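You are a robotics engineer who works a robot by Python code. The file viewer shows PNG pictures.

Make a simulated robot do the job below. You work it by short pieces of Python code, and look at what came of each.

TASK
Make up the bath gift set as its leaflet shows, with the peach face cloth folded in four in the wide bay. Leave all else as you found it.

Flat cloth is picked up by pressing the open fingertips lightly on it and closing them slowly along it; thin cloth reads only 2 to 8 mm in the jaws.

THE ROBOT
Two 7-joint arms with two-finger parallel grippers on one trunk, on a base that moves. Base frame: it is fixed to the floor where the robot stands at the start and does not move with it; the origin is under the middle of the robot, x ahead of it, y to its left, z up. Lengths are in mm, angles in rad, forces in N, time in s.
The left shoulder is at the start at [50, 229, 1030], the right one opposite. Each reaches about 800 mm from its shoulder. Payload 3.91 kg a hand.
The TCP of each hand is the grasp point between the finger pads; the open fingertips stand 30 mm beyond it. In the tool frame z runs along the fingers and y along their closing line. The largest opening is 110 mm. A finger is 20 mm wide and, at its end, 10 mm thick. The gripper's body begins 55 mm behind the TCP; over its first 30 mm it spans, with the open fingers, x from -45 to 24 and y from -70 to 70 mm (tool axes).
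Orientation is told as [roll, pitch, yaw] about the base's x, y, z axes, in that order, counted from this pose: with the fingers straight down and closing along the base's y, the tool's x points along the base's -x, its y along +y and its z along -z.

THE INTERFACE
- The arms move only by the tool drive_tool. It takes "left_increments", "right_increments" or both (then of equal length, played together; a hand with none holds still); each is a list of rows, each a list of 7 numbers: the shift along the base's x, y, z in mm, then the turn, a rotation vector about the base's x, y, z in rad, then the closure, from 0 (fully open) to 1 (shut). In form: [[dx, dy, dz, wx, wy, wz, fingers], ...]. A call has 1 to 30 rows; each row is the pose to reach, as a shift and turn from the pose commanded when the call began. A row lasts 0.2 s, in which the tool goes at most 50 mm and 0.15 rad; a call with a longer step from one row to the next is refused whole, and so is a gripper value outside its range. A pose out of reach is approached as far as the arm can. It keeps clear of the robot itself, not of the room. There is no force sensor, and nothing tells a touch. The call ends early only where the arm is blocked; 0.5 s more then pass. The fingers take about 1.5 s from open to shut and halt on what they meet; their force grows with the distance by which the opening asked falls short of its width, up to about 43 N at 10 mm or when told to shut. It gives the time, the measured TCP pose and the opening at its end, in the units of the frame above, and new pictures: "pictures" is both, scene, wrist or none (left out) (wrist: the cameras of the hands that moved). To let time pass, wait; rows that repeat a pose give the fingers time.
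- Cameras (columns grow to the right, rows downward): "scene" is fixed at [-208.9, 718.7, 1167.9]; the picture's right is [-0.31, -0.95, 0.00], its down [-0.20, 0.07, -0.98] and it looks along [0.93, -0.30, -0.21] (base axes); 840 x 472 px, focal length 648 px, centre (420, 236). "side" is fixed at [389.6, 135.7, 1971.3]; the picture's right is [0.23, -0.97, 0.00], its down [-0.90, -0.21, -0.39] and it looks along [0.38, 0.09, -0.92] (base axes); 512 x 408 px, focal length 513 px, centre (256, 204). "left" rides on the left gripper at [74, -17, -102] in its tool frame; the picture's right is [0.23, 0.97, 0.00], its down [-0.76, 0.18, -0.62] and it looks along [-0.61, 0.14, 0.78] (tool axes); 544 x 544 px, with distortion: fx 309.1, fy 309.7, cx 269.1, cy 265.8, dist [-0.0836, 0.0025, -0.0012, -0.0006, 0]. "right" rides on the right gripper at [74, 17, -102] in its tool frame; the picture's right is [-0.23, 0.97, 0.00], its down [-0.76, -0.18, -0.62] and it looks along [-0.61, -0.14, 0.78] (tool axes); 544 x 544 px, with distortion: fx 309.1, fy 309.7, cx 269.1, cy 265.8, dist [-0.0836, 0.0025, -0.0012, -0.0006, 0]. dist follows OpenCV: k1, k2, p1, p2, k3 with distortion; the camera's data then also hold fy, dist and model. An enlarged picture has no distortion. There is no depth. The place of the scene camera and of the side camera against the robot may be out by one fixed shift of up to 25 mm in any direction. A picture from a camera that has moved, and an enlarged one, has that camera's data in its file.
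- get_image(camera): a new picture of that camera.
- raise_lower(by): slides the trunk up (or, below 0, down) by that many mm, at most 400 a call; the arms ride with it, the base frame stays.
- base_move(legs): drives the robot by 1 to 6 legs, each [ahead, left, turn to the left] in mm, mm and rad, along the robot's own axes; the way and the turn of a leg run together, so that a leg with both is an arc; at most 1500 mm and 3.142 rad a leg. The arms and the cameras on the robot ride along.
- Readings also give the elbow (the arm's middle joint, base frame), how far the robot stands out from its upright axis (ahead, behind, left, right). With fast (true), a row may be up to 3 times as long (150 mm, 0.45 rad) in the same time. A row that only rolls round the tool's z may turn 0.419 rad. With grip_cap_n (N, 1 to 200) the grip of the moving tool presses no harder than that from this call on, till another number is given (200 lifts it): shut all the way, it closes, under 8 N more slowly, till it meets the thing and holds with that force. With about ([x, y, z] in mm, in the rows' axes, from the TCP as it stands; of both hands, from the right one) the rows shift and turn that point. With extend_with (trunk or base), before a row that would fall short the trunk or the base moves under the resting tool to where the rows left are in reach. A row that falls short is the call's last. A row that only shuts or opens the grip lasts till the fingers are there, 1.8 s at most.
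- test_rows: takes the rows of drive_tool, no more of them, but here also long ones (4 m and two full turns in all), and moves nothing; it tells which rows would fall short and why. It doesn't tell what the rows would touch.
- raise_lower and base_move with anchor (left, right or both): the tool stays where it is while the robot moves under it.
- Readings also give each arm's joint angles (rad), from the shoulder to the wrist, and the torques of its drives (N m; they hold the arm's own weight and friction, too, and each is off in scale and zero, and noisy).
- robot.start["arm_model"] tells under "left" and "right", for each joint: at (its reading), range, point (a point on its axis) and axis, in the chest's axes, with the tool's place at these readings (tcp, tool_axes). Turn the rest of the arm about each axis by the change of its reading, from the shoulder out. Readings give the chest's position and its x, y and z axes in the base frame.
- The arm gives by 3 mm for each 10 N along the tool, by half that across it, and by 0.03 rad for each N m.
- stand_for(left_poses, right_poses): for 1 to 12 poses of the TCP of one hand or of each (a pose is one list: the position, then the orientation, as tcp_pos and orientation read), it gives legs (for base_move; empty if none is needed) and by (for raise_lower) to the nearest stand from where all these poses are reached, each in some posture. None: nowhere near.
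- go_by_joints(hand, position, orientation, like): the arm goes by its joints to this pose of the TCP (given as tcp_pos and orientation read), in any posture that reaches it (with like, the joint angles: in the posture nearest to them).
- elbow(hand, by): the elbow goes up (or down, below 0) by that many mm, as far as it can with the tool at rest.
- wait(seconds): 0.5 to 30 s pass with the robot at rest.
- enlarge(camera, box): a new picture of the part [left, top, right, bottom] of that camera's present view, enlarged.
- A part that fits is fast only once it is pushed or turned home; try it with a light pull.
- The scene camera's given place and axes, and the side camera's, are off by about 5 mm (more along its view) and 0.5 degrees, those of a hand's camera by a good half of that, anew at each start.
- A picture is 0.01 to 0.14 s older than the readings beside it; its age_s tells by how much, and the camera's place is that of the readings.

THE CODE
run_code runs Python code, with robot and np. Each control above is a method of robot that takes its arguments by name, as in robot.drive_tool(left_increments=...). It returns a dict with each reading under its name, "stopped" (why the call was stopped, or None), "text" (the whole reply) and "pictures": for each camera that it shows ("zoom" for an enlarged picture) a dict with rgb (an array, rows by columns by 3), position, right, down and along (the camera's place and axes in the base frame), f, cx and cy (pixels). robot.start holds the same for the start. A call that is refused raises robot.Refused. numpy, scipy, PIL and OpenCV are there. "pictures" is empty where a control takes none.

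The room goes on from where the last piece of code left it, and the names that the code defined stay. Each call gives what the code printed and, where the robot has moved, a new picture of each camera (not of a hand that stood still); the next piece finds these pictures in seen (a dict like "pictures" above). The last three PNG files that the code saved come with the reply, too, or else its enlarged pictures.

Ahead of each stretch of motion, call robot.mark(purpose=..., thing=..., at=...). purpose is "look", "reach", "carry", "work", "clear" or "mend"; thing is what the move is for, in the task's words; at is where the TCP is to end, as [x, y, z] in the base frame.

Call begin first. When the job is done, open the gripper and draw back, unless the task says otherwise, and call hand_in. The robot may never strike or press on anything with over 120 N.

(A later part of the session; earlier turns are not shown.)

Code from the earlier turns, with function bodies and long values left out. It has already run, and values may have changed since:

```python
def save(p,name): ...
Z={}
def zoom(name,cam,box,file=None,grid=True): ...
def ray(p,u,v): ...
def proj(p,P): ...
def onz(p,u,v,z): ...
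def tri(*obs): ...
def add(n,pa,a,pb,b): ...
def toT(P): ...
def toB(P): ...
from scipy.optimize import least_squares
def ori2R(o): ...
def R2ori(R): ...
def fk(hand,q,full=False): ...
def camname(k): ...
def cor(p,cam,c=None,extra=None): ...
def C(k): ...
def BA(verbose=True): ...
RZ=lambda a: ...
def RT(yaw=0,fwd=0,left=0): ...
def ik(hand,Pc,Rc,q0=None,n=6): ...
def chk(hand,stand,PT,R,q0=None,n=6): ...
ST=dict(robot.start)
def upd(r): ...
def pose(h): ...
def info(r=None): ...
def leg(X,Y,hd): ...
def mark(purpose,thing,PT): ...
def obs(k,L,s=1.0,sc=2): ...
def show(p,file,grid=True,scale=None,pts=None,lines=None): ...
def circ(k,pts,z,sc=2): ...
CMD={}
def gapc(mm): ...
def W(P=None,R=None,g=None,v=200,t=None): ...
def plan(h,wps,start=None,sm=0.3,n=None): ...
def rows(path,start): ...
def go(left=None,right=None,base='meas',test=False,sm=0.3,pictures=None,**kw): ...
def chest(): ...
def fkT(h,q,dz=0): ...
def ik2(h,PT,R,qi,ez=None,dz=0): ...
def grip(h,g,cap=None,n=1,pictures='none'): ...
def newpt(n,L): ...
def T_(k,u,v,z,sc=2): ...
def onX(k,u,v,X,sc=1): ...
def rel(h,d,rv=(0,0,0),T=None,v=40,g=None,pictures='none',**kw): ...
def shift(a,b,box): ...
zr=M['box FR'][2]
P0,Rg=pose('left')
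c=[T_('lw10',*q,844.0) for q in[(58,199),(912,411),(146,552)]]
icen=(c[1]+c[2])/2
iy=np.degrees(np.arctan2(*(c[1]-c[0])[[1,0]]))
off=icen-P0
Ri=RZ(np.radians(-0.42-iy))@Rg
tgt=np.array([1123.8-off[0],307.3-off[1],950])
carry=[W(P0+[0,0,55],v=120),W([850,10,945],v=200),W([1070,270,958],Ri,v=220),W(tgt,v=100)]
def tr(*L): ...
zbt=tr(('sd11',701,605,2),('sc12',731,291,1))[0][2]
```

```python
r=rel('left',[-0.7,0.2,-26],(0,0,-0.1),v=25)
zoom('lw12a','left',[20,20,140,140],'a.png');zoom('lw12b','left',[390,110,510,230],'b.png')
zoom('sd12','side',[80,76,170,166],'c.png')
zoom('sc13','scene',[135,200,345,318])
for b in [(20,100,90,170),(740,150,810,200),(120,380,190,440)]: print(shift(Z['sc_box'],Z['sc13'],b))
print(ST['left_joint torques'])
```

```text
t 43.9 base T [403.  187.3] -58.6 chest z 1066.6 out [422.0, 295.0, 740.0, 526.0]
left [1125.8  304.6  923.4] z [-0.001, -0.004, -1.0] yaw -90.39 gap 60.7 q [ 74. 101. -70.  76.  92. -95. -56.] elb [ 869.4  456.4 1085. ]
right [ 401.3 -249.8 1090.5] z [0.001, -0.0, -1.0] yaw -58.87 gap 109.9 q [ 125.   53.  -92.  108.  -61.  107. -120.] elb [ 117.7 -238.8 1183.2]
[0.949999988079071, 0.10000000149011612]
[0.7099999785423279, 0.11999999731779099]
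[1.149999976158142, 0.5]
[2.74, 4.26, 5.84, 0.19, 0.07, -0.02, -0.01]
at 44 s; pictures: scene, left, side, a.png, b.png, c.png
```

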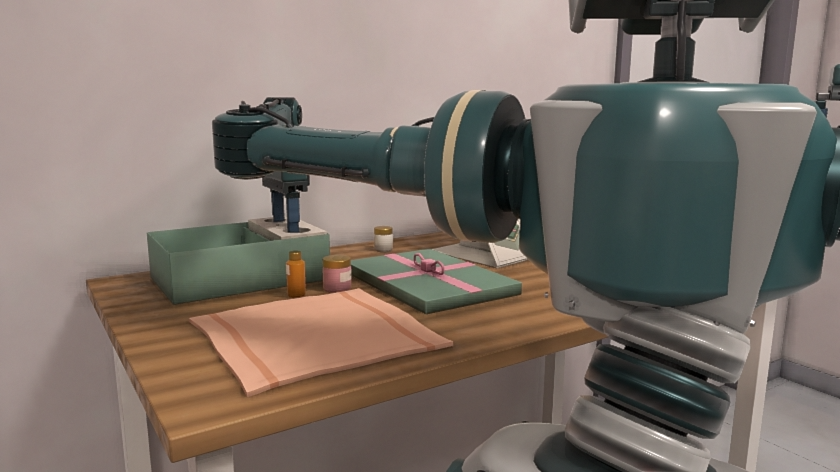

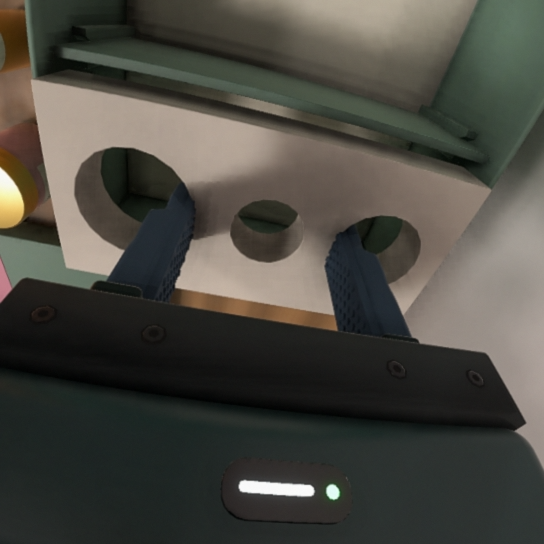

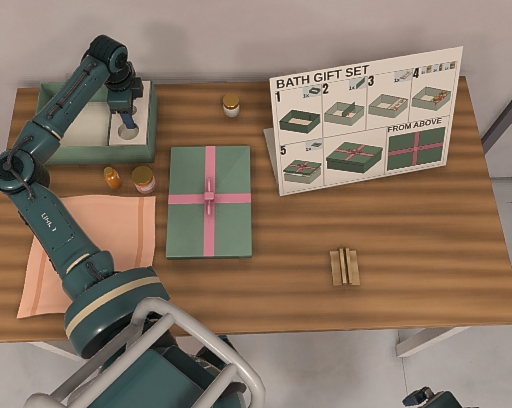

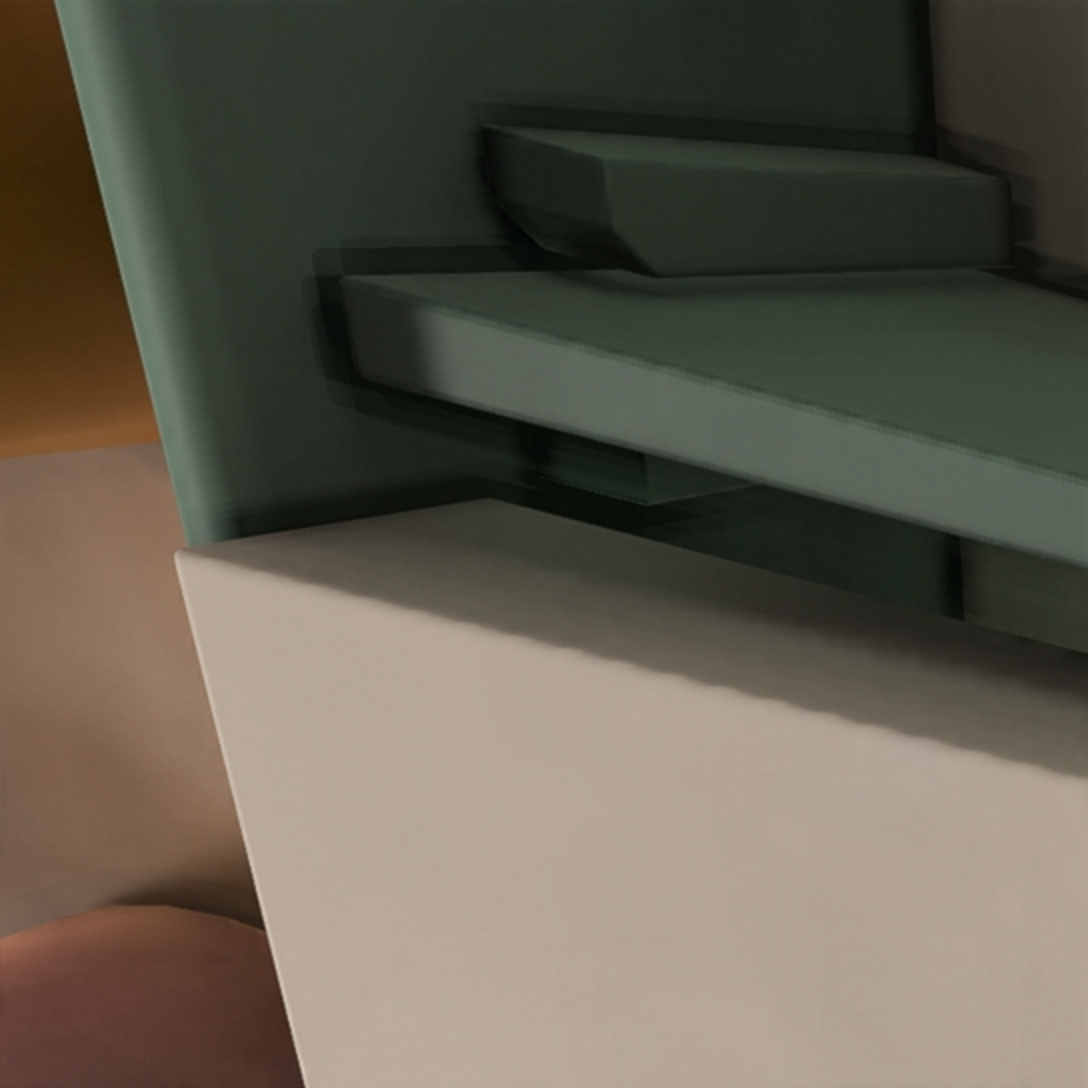

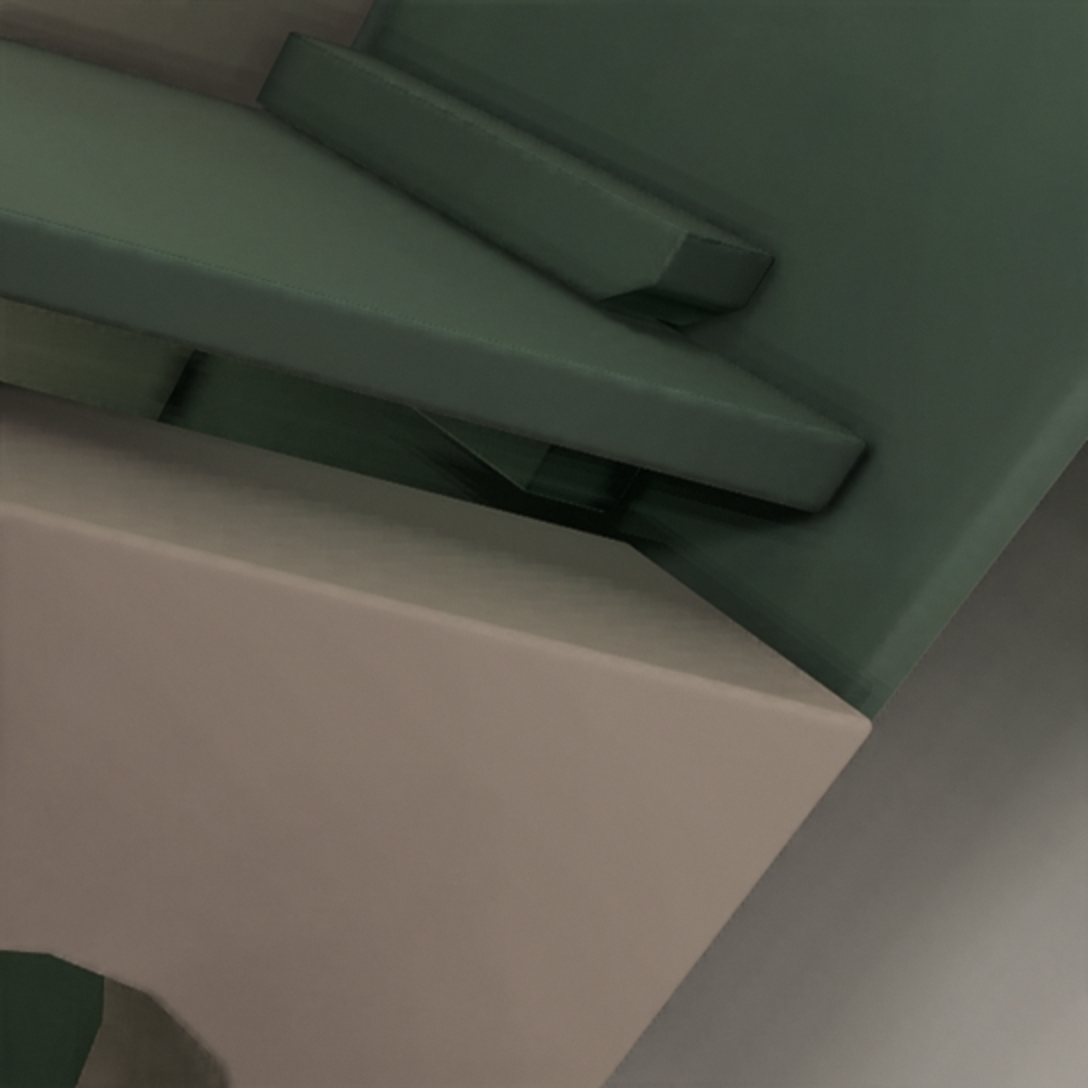

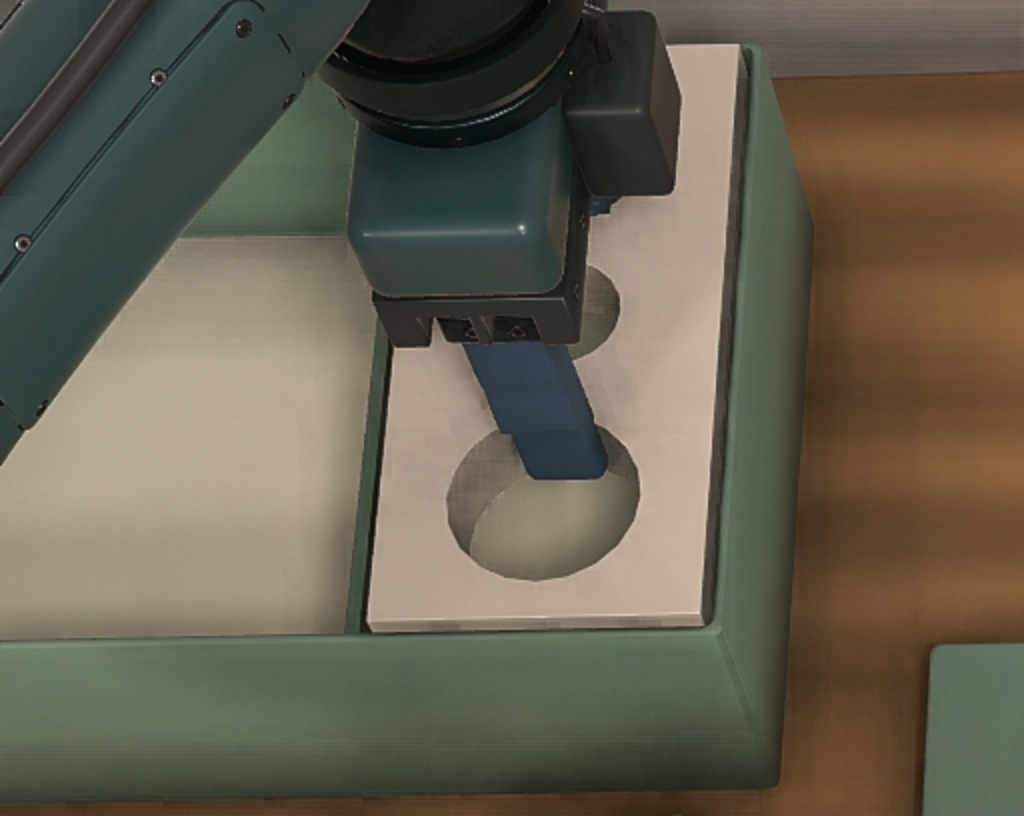

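```python
zi=910.7-26
print('near: insert',T_('lw12a',493,499,zi),'rib',T_('lw12a',650,504,879.5),T_('lw12a',540,481,879.5))
print('far: insert',T_('lw12b',630,542,zi),'rib',T_('lw12b',525,489,879.5),T_('lw12b',605,511,879.5))
print('side: insert top right',T_('sd12',702,613,zi+24.4),T_('sd12',739,45,zi+24.4),'wall',T_('sd12',713,615,zr-1),T_('sd12',752,55,zr-1))
```

```text
near: insert [1036.1  350.5  884.7] rib [1041.6  351.1  879.5] [1035.9  350.8  879.5]
far: insert [1213.7  349.6  884.7] rib [1209.4  349.9  879.5] [1214.9  349.9  879.5]
side: insert top right [1034.4  263.5  909.1] [1211.6  262.9  909.1] wall [1037.2  262.   903. ] [1212.7  260.6  903. ]
at 44 s; pictures: none, as the robot has not moved
```

```python
P,R=CMD['left']
r=go([W(P+[0.2,-1.4,-2.5],t=0.4),W(P+[0.2,-1.4,-13],v=20)],base='cmd',pictures='none')
zoom('lw13a','left',[20,20,140,140],'a.png');zoom('lw13b','left',[390,110,510,230],'b.png')
print(ST['left_joint torques'])
```

```text
t 45.5 base T [403.  187.3] -58.6 chest z 1066.6 out [422.0, 295.0, 739.0, 526.0]
left [1126.7  302.8  909.3] z [0.001, -0.005, -1.0] yaw -90.39 gap 60.7 q [ 73. 101. -71.  76.  93. -93. -56.] elb [ 869.4  456.4 1085. ]
right [ 401.3 -249.8 1090.5] z [0.001, -0.0, -1.0] yaw -58.87 gap 109.9 q [ 125.   53.  -92.  108.  -61.  107. -120.] elb [ 117.7 -238.8 1183.2]
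[2.55, 4.33, 5.66, -0.3, 0.04, 0.05, -0.01]
at 46 s; pictures: scene, left, side, a.png, b.png
```

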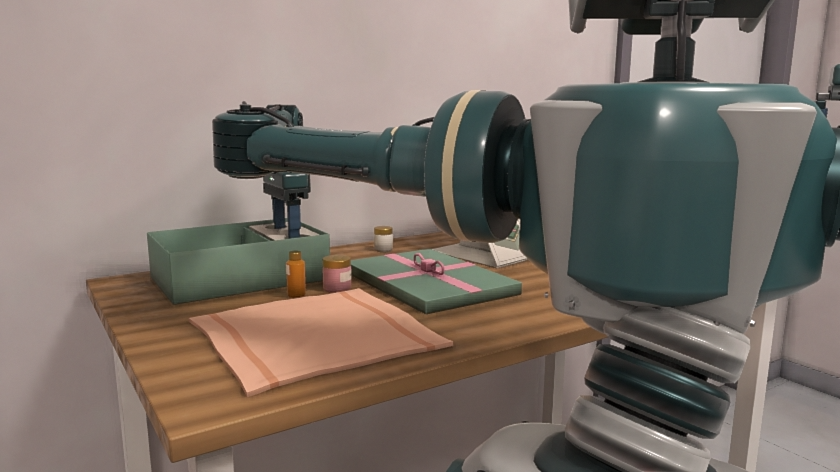

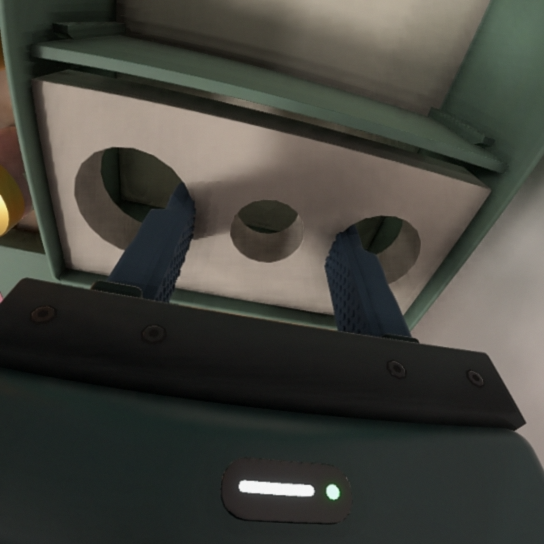

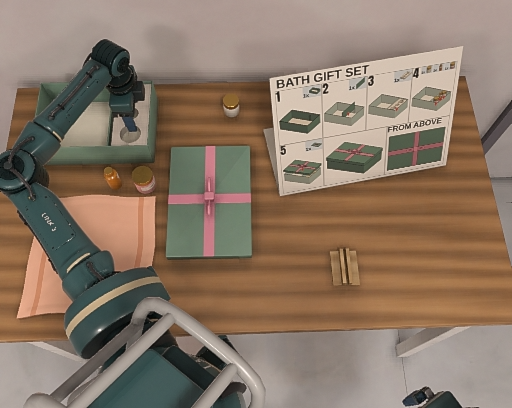

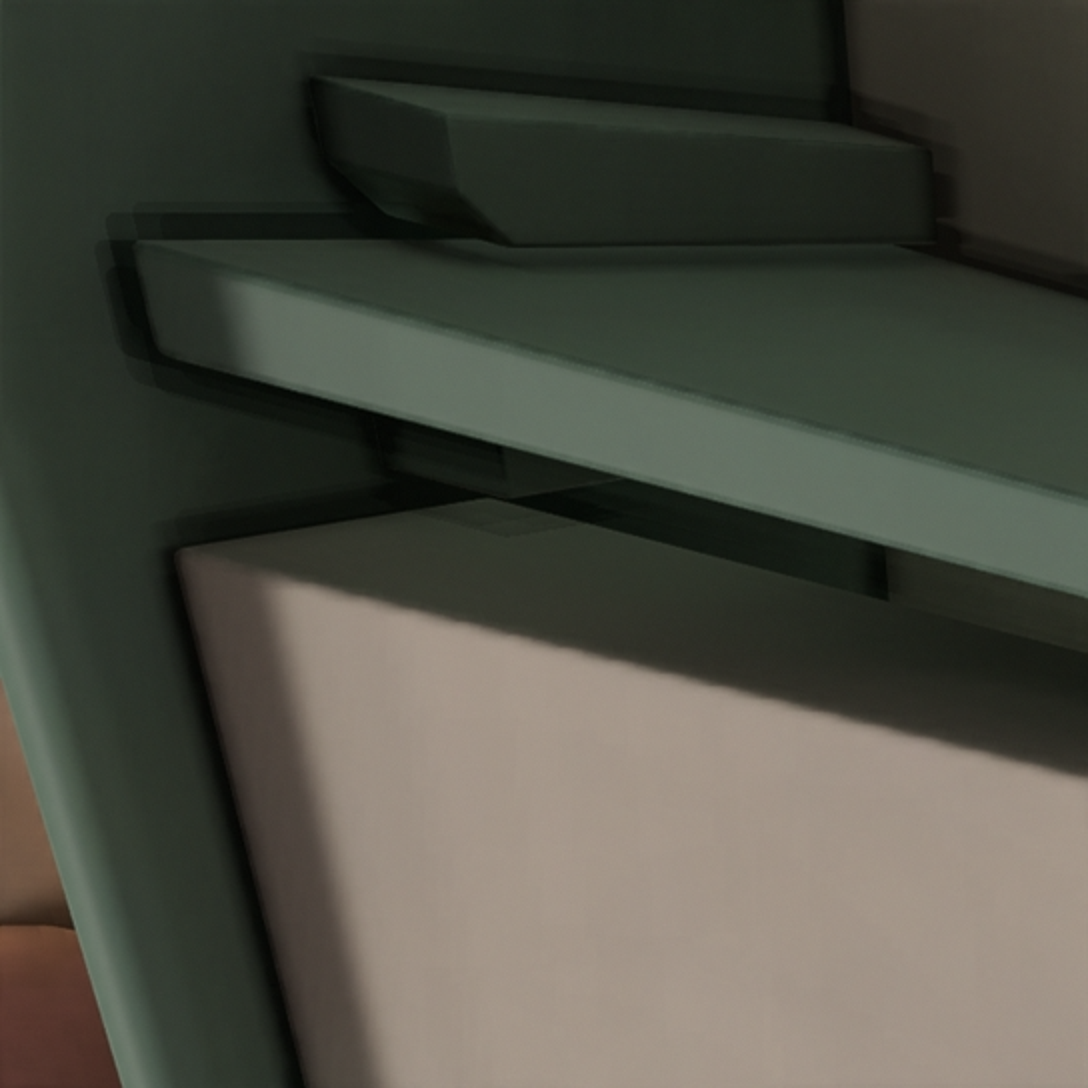

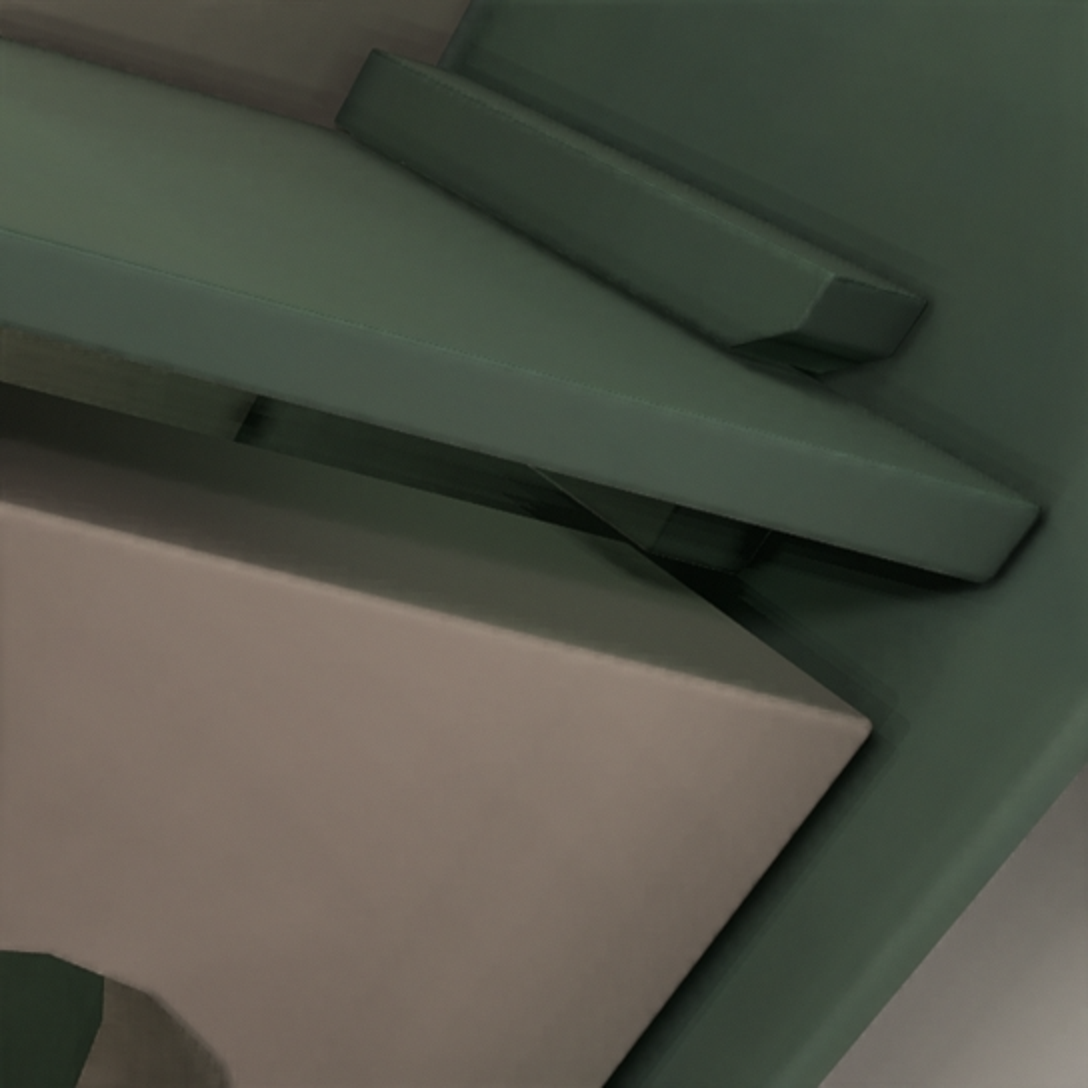

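```python
P,R=CMD['left']
r=go([W(P+[0,0.4,-44],v=50),W(P+[0,0.4,-51],v=15)],base='cmd',pictures='none')
print(ST['left_joint torques'])
zoom('lw14','left',[10,0,534,524],'a.png')
```

```text
t 47.5 base T [403.  187.3] -58.6 chest z 1066.7 out [421.0, 295.0, 740.0, 527.0]
left [1125.2  303.7  861. ] z [-0.002, -0.004, -1.0] yaw -90.39 gap 60.7 q [ 70. 101. -78.  76.  96. -84. -56.] elb [ 869.5  453.8 1084.3]
right [ 400.9 -249.9 1090.4] z [0.001, -0.0, -1.0] yaw -58.87 gap 109.9 q [ 125.   53.  -92.  108.  -61.  107. -120.] elb [ 117.7 -238.8 1183.2]
[1.15, 3.46, 3.84, -0.91, 0.21, -0.27, 0.0]
at 48 s; pictures: scene, left, side, a.png
```

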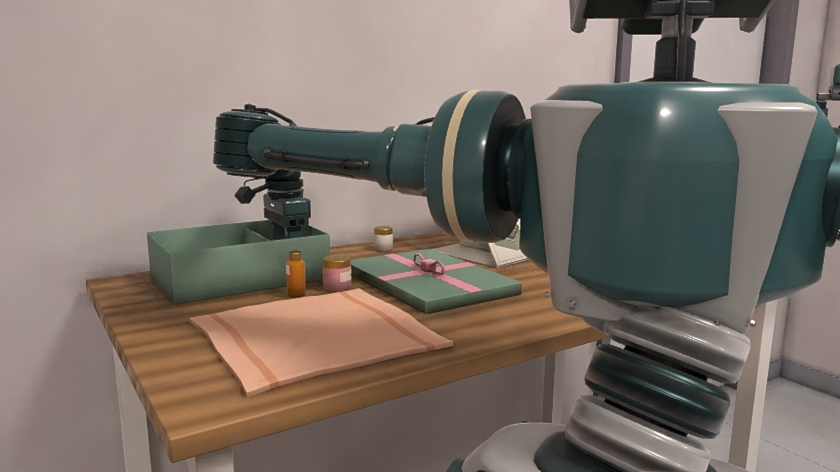

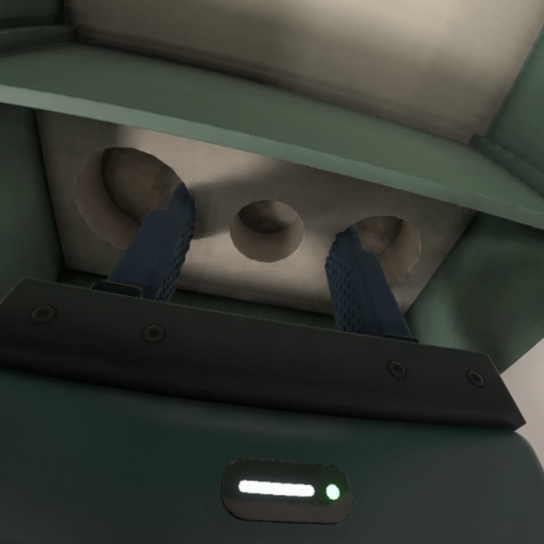

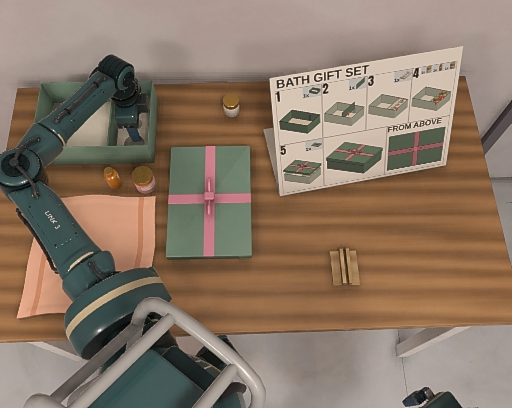

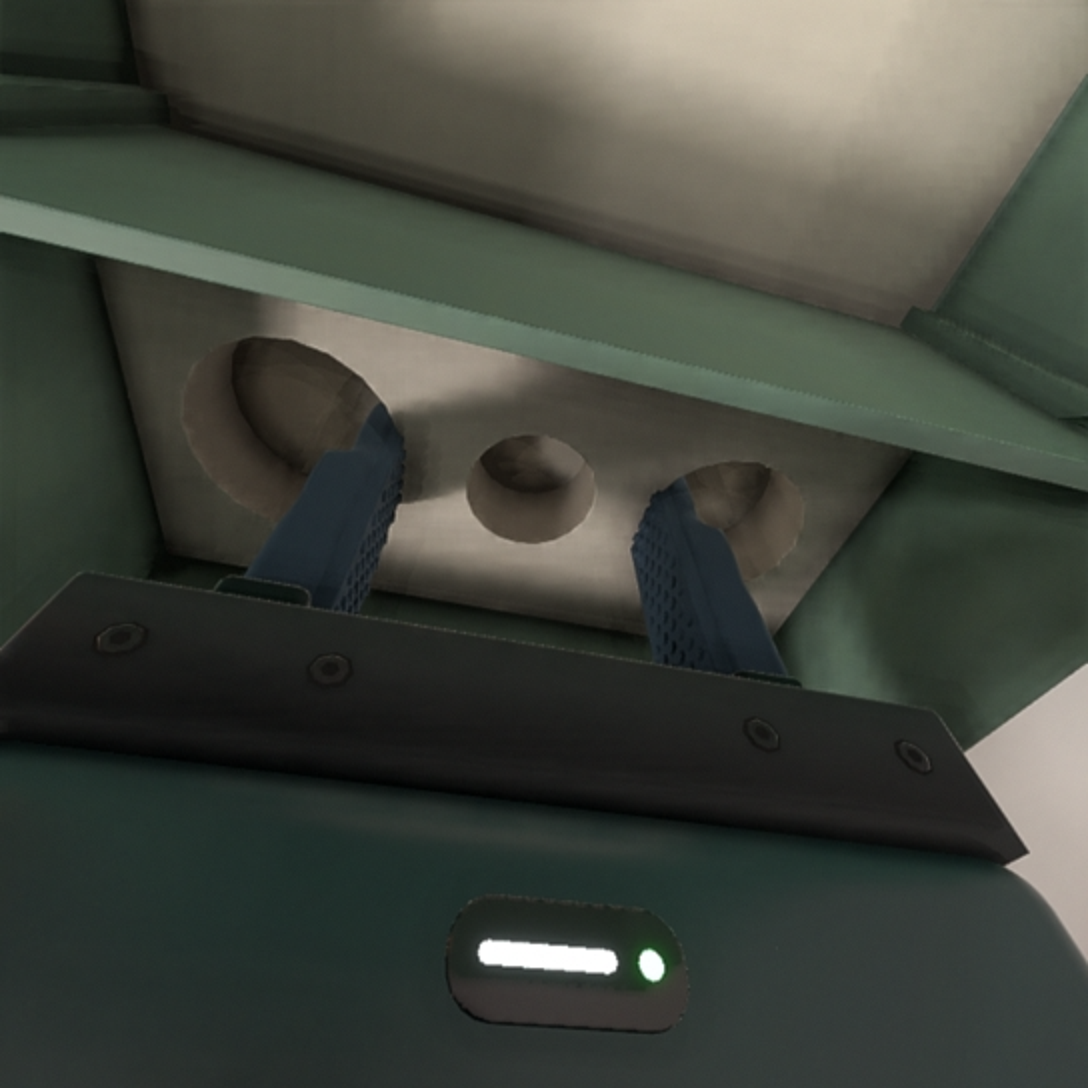

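```python
mark('clear','insert',[1126,304,955])
grip('left',gapc(78))
P,R=CMD['left']
Gw=np.array([1176.3,65.9,884.5])
mark('reach','white jar',Gw)
wp=[W([P[0],P[1],955],v=140),W([1160,150,965],RT(-10),gapc(64)),W(Gw+[0,0,45],RT(0),v=140)]
r=go(wp,base='cmd',test=True)
if 'every row' in r['text']: r=go(wp,base='cmd',pictures='none')
```

```text
left gap 77.8 None
19 rows; every row is in reach
t 52.4 base T [403.  187.3] -58.6 chest z 1066.1 out [567.0, 295.0, 648.0, 526.0]
left [1176.6   65.3  928.2] z [0.006, 0.005, -1.0] yaw 0.08 gap 65.0 q [  85.   56.  -62.   38.   69. -103.   38.] elb [ 932.8  230.2 1058.9]
right [ 401.4 -249.7 1090.5] z [0.001, -0.0, -1.0] yaw -58.87 gap 109.9 q [ 125.   53.  -92.  108.  -61.  107. -120.] elb [ 117.7 -238.8 1183.2]
at 52 s; pictures: scene, left, side
```

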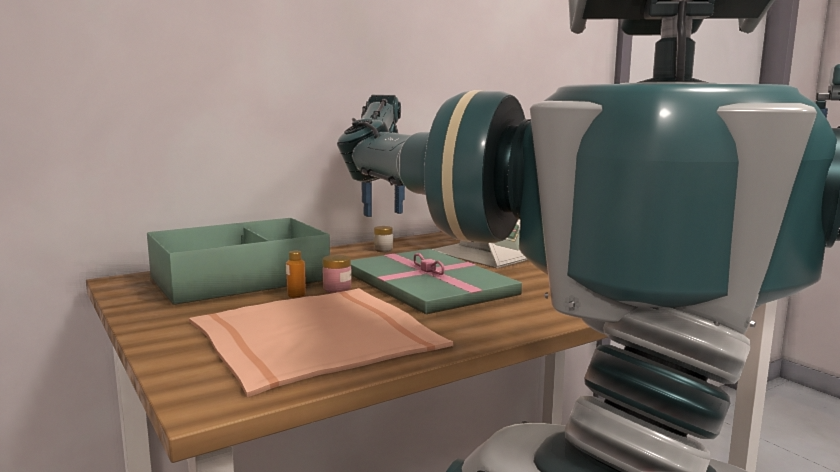

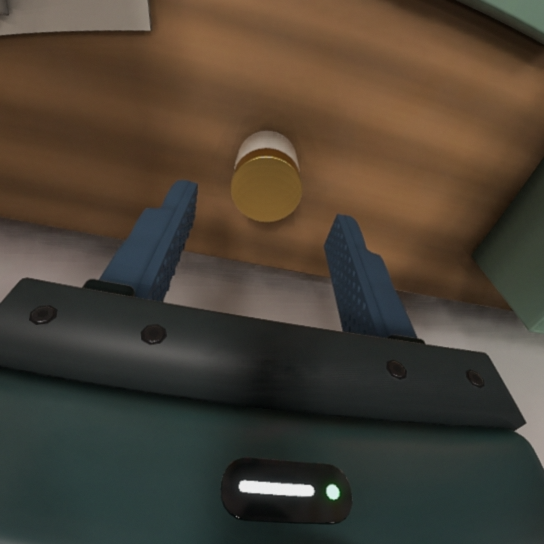

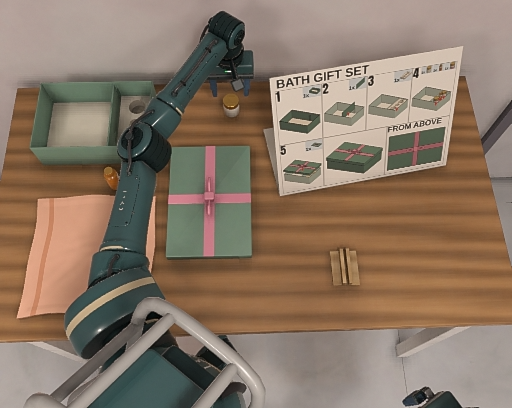

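```python
def ring(c,d,n=48): return [toB(np.array(c,float)+[d/2*np.cos(a),d/2*np.sin(a),0]) for a in np.linspace(0,2*np.pi,n)]
zoom('lw15','left',[195,110,335,250])
show(C('lw15'),'a.png',lines=[ring([1176.3,65.9,869.6],40),ring([1176.3,65.9,820],40)])
zoom('sd15','side',[100,80,160,140],'b.png')
```

```text
at 52 s; pictures: a.png, b.png
```

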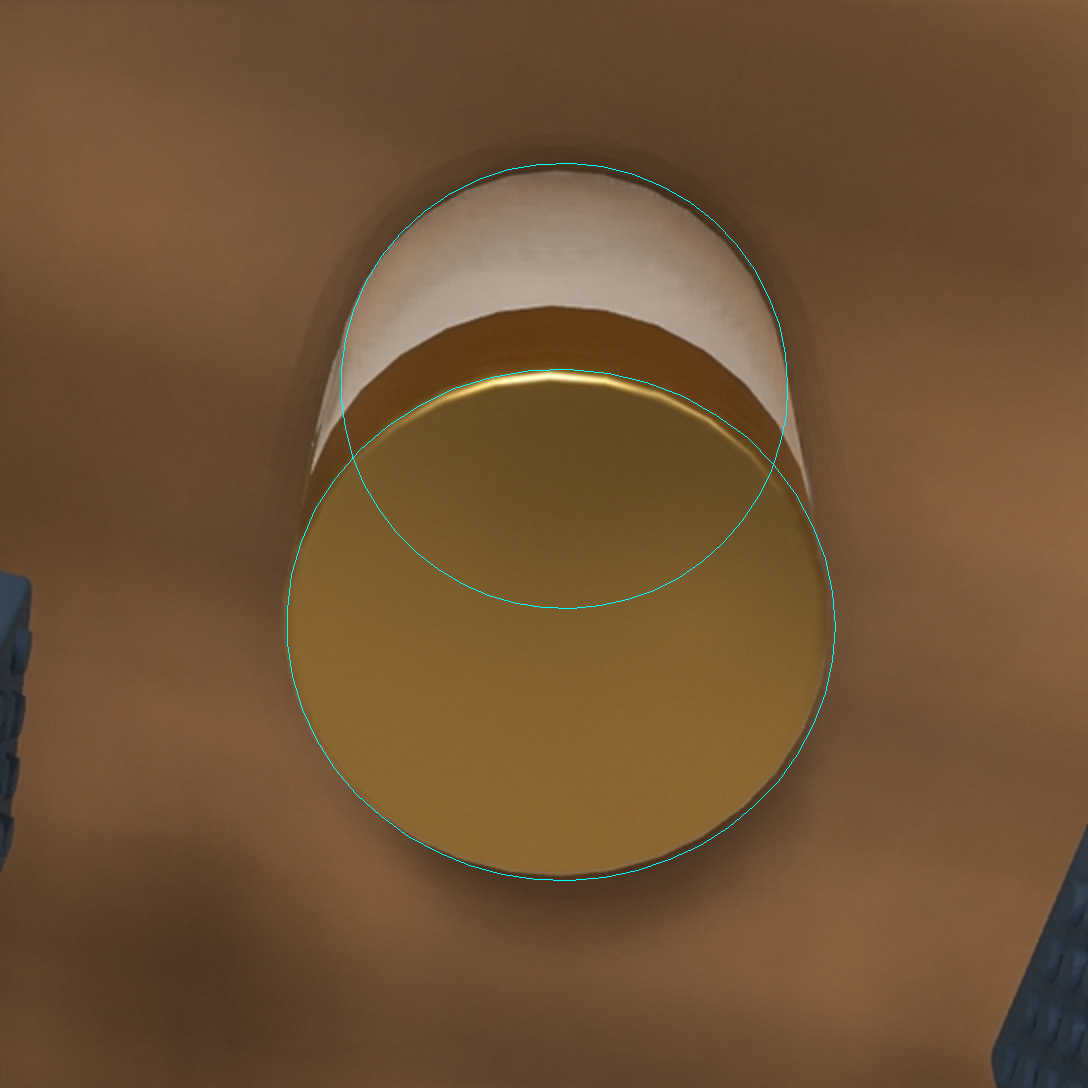

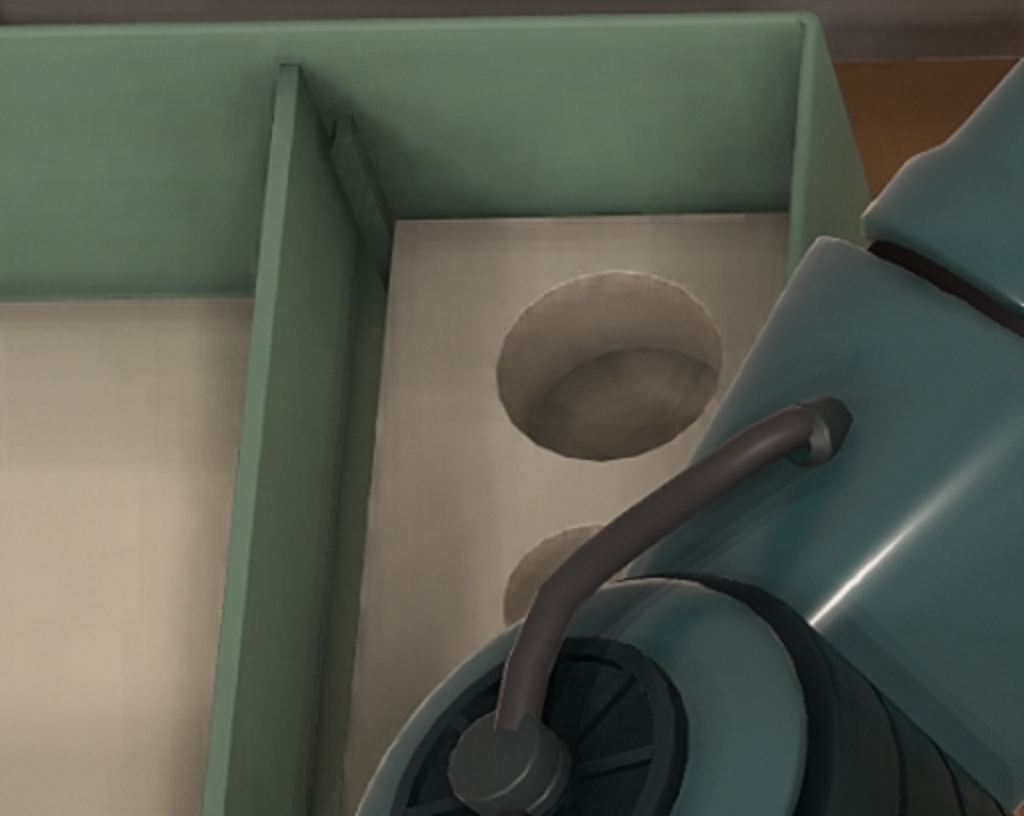

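```python
Hf=circ('sd15',[(497,372),(622,269),(721,355),(595,461),(530,300),(690,420)],847.6);print(Hf)
P,R=pose('left')
r=rel('left',np.array([1176.2,65.7,881.6])-P,(-0.15,0.2,0),v=90,g=gapc(56))
grip('left',1.0,cap=25)
P0,Rg=pose('left');print(P0)
offw=np.array([1176.2,P0[1],820])-P0
tgt=np.array([Hf[0][0],Hf[0][1],854])-offw
mark('carry','white jar',tgt-[0,0,30.5])
Pc,Rc=CMD['left']; dc=Pc-P0
wp=[W(Pc+[0,0,40],v=130),W([1172,150,980],v=200),W([tgt[0],tgt[1]-10,982],v=200),W([tgt[0],tgt[1],965],v=120),W(tgt,v=90)]
r=go(wp,base='cmd',test=True)
if 'every row' in r['text'] and 34<ST['left_finger_gap']<42: r=go(wp,base='cmd',pictures='none')
print(tgt,dc)
zoom('lw16','left',[175,120,365,310],'a.png')
zoom('sd16','side',[100,80,160,140],'b.png')
```

```text
(array([1179.2,  305.9]), np.float64(42.15143414893693), np.float64(0.48021931652966643))
t 53.7 base T [403.  187.3] -58.6 chest z 1066.1 out [564.0, 295.0, 648.0, 526.0]
left [1175.9   67.2  881. ] z [0.0, -0.002, -1.0] yaw 0.14 gap 56.4 q [ 78.  58. -61.  41.  71. -98.  39.] elb [ 932.  242. 1036.]
right [ 401.3 -249.9 1090.5] z [0.001, -0.0, -1.0] yaw -58.87 gap 109.9 q [ 125.   53.  -92.  108.  -61.  107. -120.] elb [ 117.7 -238.8 1183.2]
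left gap 38.5 None
[1175.9   67.1  881.2]
13 rows; every row is in reach
t 58.0 base T [403.  187.3] -58.6 chest z 1066.2 out [422.0, 295.0, 776.0, 526.0]
left [1179.5  306.3  913.3] z [0.0, -0.002, -1.0] yaw 0.14 gap 38.5 q [ 74.  90. -65.  56.  85. -97.  24.] elb [ 901.4  410.5 1068.6]
right [ 401.3 -249.8 1090.5] z [0.001, -0.0, -1.0] yaw -58.87 gap 109.9 q [ 125.   53.  -92.  108.  -61.  107. -120.] elb [ 117.7 -238.8 1183.2]
[1179.   305.9  915.2] [ 0.  -0.8  1.7]
at 58 s; pictures: scene, left, side, a.png, b.png
```

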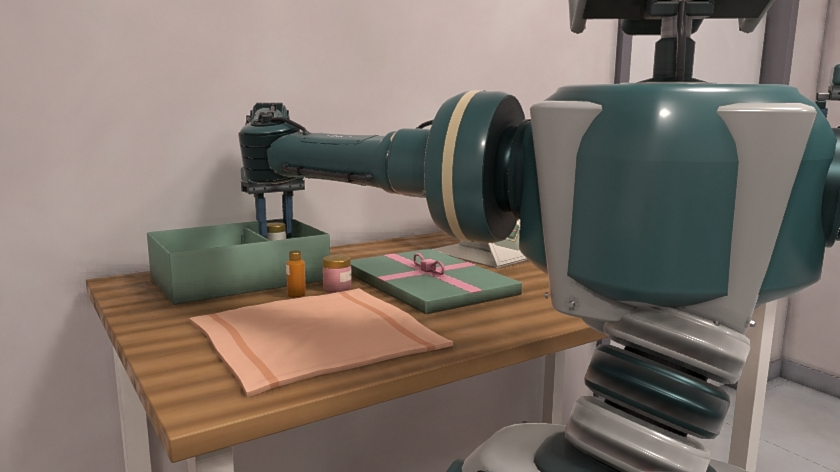

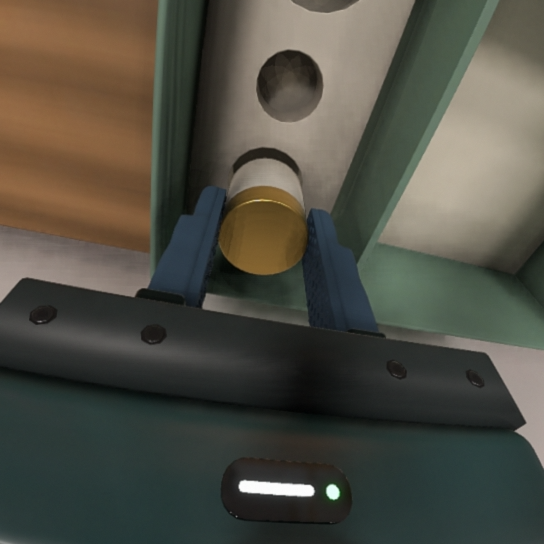

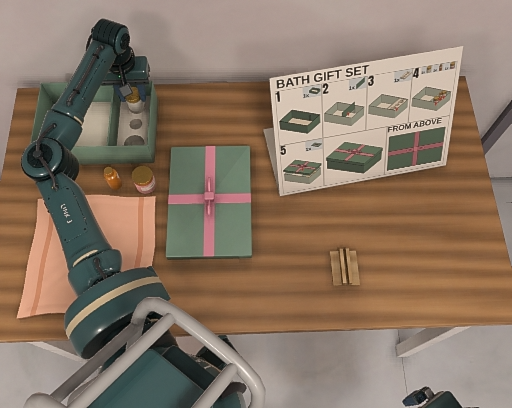

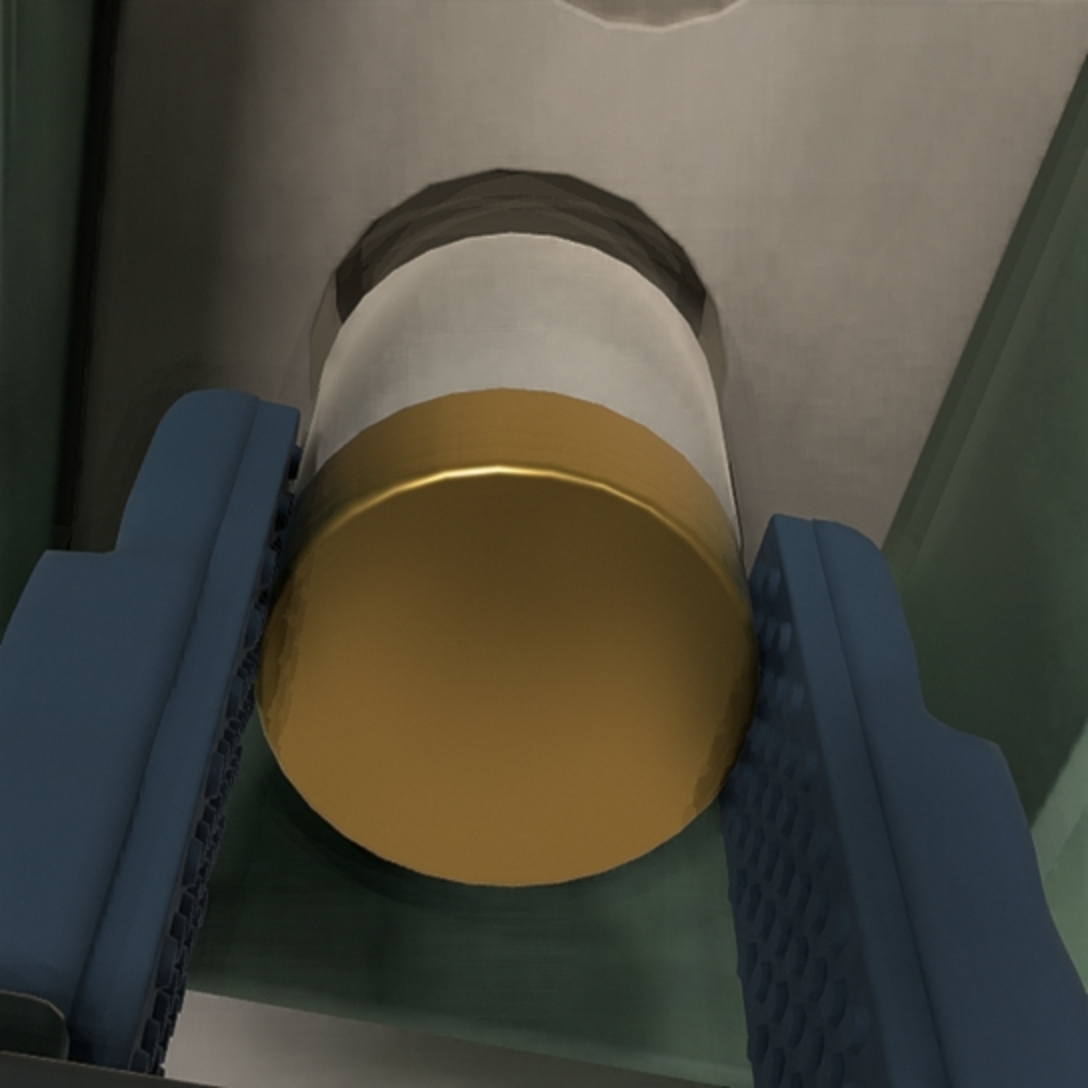

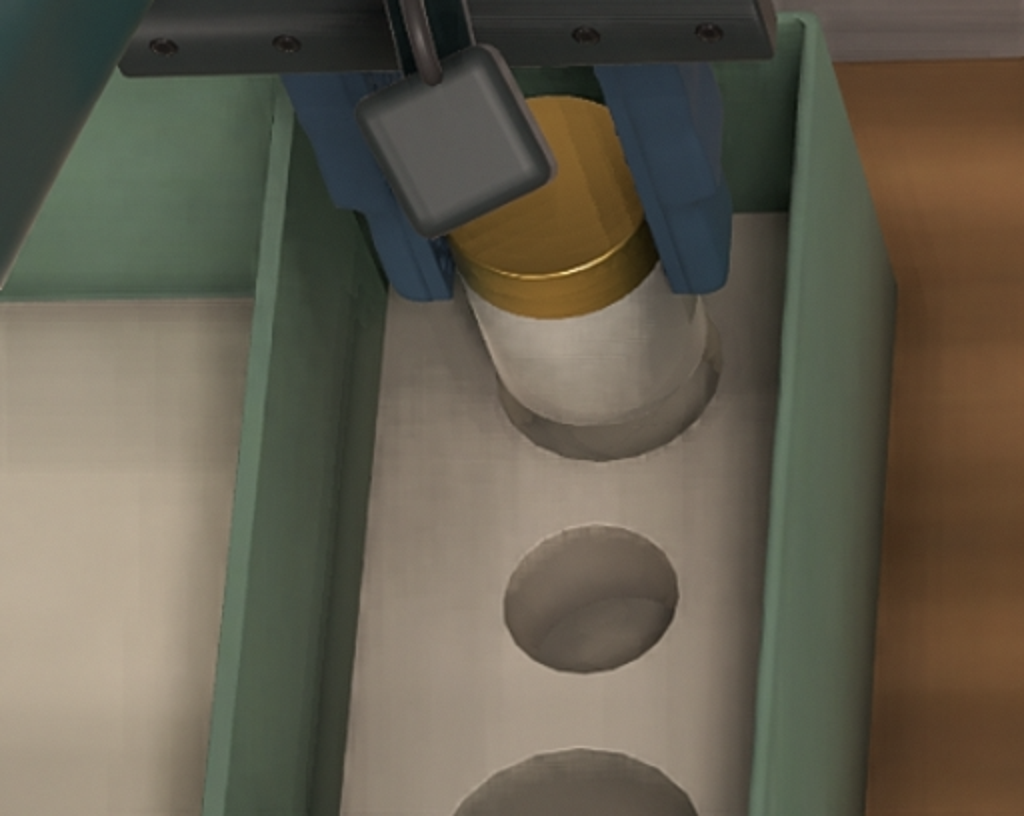

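```python
def circr(k,pts,z,d,sc=2):
    P=np.array([toT(onz(C(k),u/sc,v/sc,z))[:2] for u,v in pts])
    best=None
    for x0 in (P.mean(0)+[d/4,0],P.mean(0)-[d/4,0]):
        s=least_squares(lambda x:np.linalg.norm(P-x,axis=1)-d/2,x0)
        if best is None or s.cost<best.cost: best=s
    return best.x,round(float(np.abs(best.fun).max()),2)
P,R=pose('left');zb=P[2]-61.2
print('hole',circr('lw16',[(503,169),(432,184),(372,224),(331,282),(578,175),(645,208),(697,268),(722,340)],847.6,42.2))
print('jar bottom',circr('lw16',[(515,232),(440,250),(380,281),(590,247),(650,283)],zb+1.5,40))
print('jar top',circ('lw16',[(258,690),(758,680),(510,886),(500,466),(330,818),(680,822)],zb+49.1))
print('side jar bottom',circr('sd16',[(595,425),(530,406),(660,405),(695,365)],zb+1.5,40),'hole',Hf)
Hm=circ('sd16',[(503,605),(598,524),(679,595),(585,673)],847.6);print(Hm)
```

```text
hole (array([1178.7,  304.2]), 0.24)
jar bottom (array([1181.7,  304.8]), 0.24)
jar top (array([1180.8,  304.6]), np.float64(38.77097553422666), np.float64(0.3486250878291237))
side jar bottom (array([1181.8,  306.3]), 0.35) hole (array([1179.2,  305.9]), np.float64(42.15143414893693), np.float64(0.48021931652966643))
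(array([1127.8,  305.8]), np.float64(32.20901182355874), np.float64(0.0550948668572957))
at 58 s; pictures: none, as the robot has not moved
```

```python
P,R=CMD['left']
r=go([W(P+[-2.9,-0.4,-2],t=0.4),W(P+[-2.9,-0.4,-12],v=25)],base='cmd',pictures='none');print(ST['left_joint torques'])
zoom('lw17','left',[175,120,365,310],'a.png')
```

```text
t 59.4 base T [403.  187.3] -58.6 chest z 1066.2 out [422.0, 295.0, 773.0, 526.0]
left [1176.1  305.7  901.2] z [-0.0, -0.001, -1.0] yaw -0.03 gap 38.5 q [ 72.  91. -67.  57.  88. -94.  25.] elb [ 895.3  411.1 1068.4]
right [ 401.4 -249.8 1090.5] z [0.001, -0.0, -1.0] yaw -58.87 gap 109.9 q [ 125.   53.  -92.  108.  -61.  107. -120.] elb [ 117.7 -238.8 1183.2]
[4.35, 5.06, 5.01, 0.05, 0.06, 0.02, -0.01]
at 59 s; pictures: scene, left, side, a.png
```

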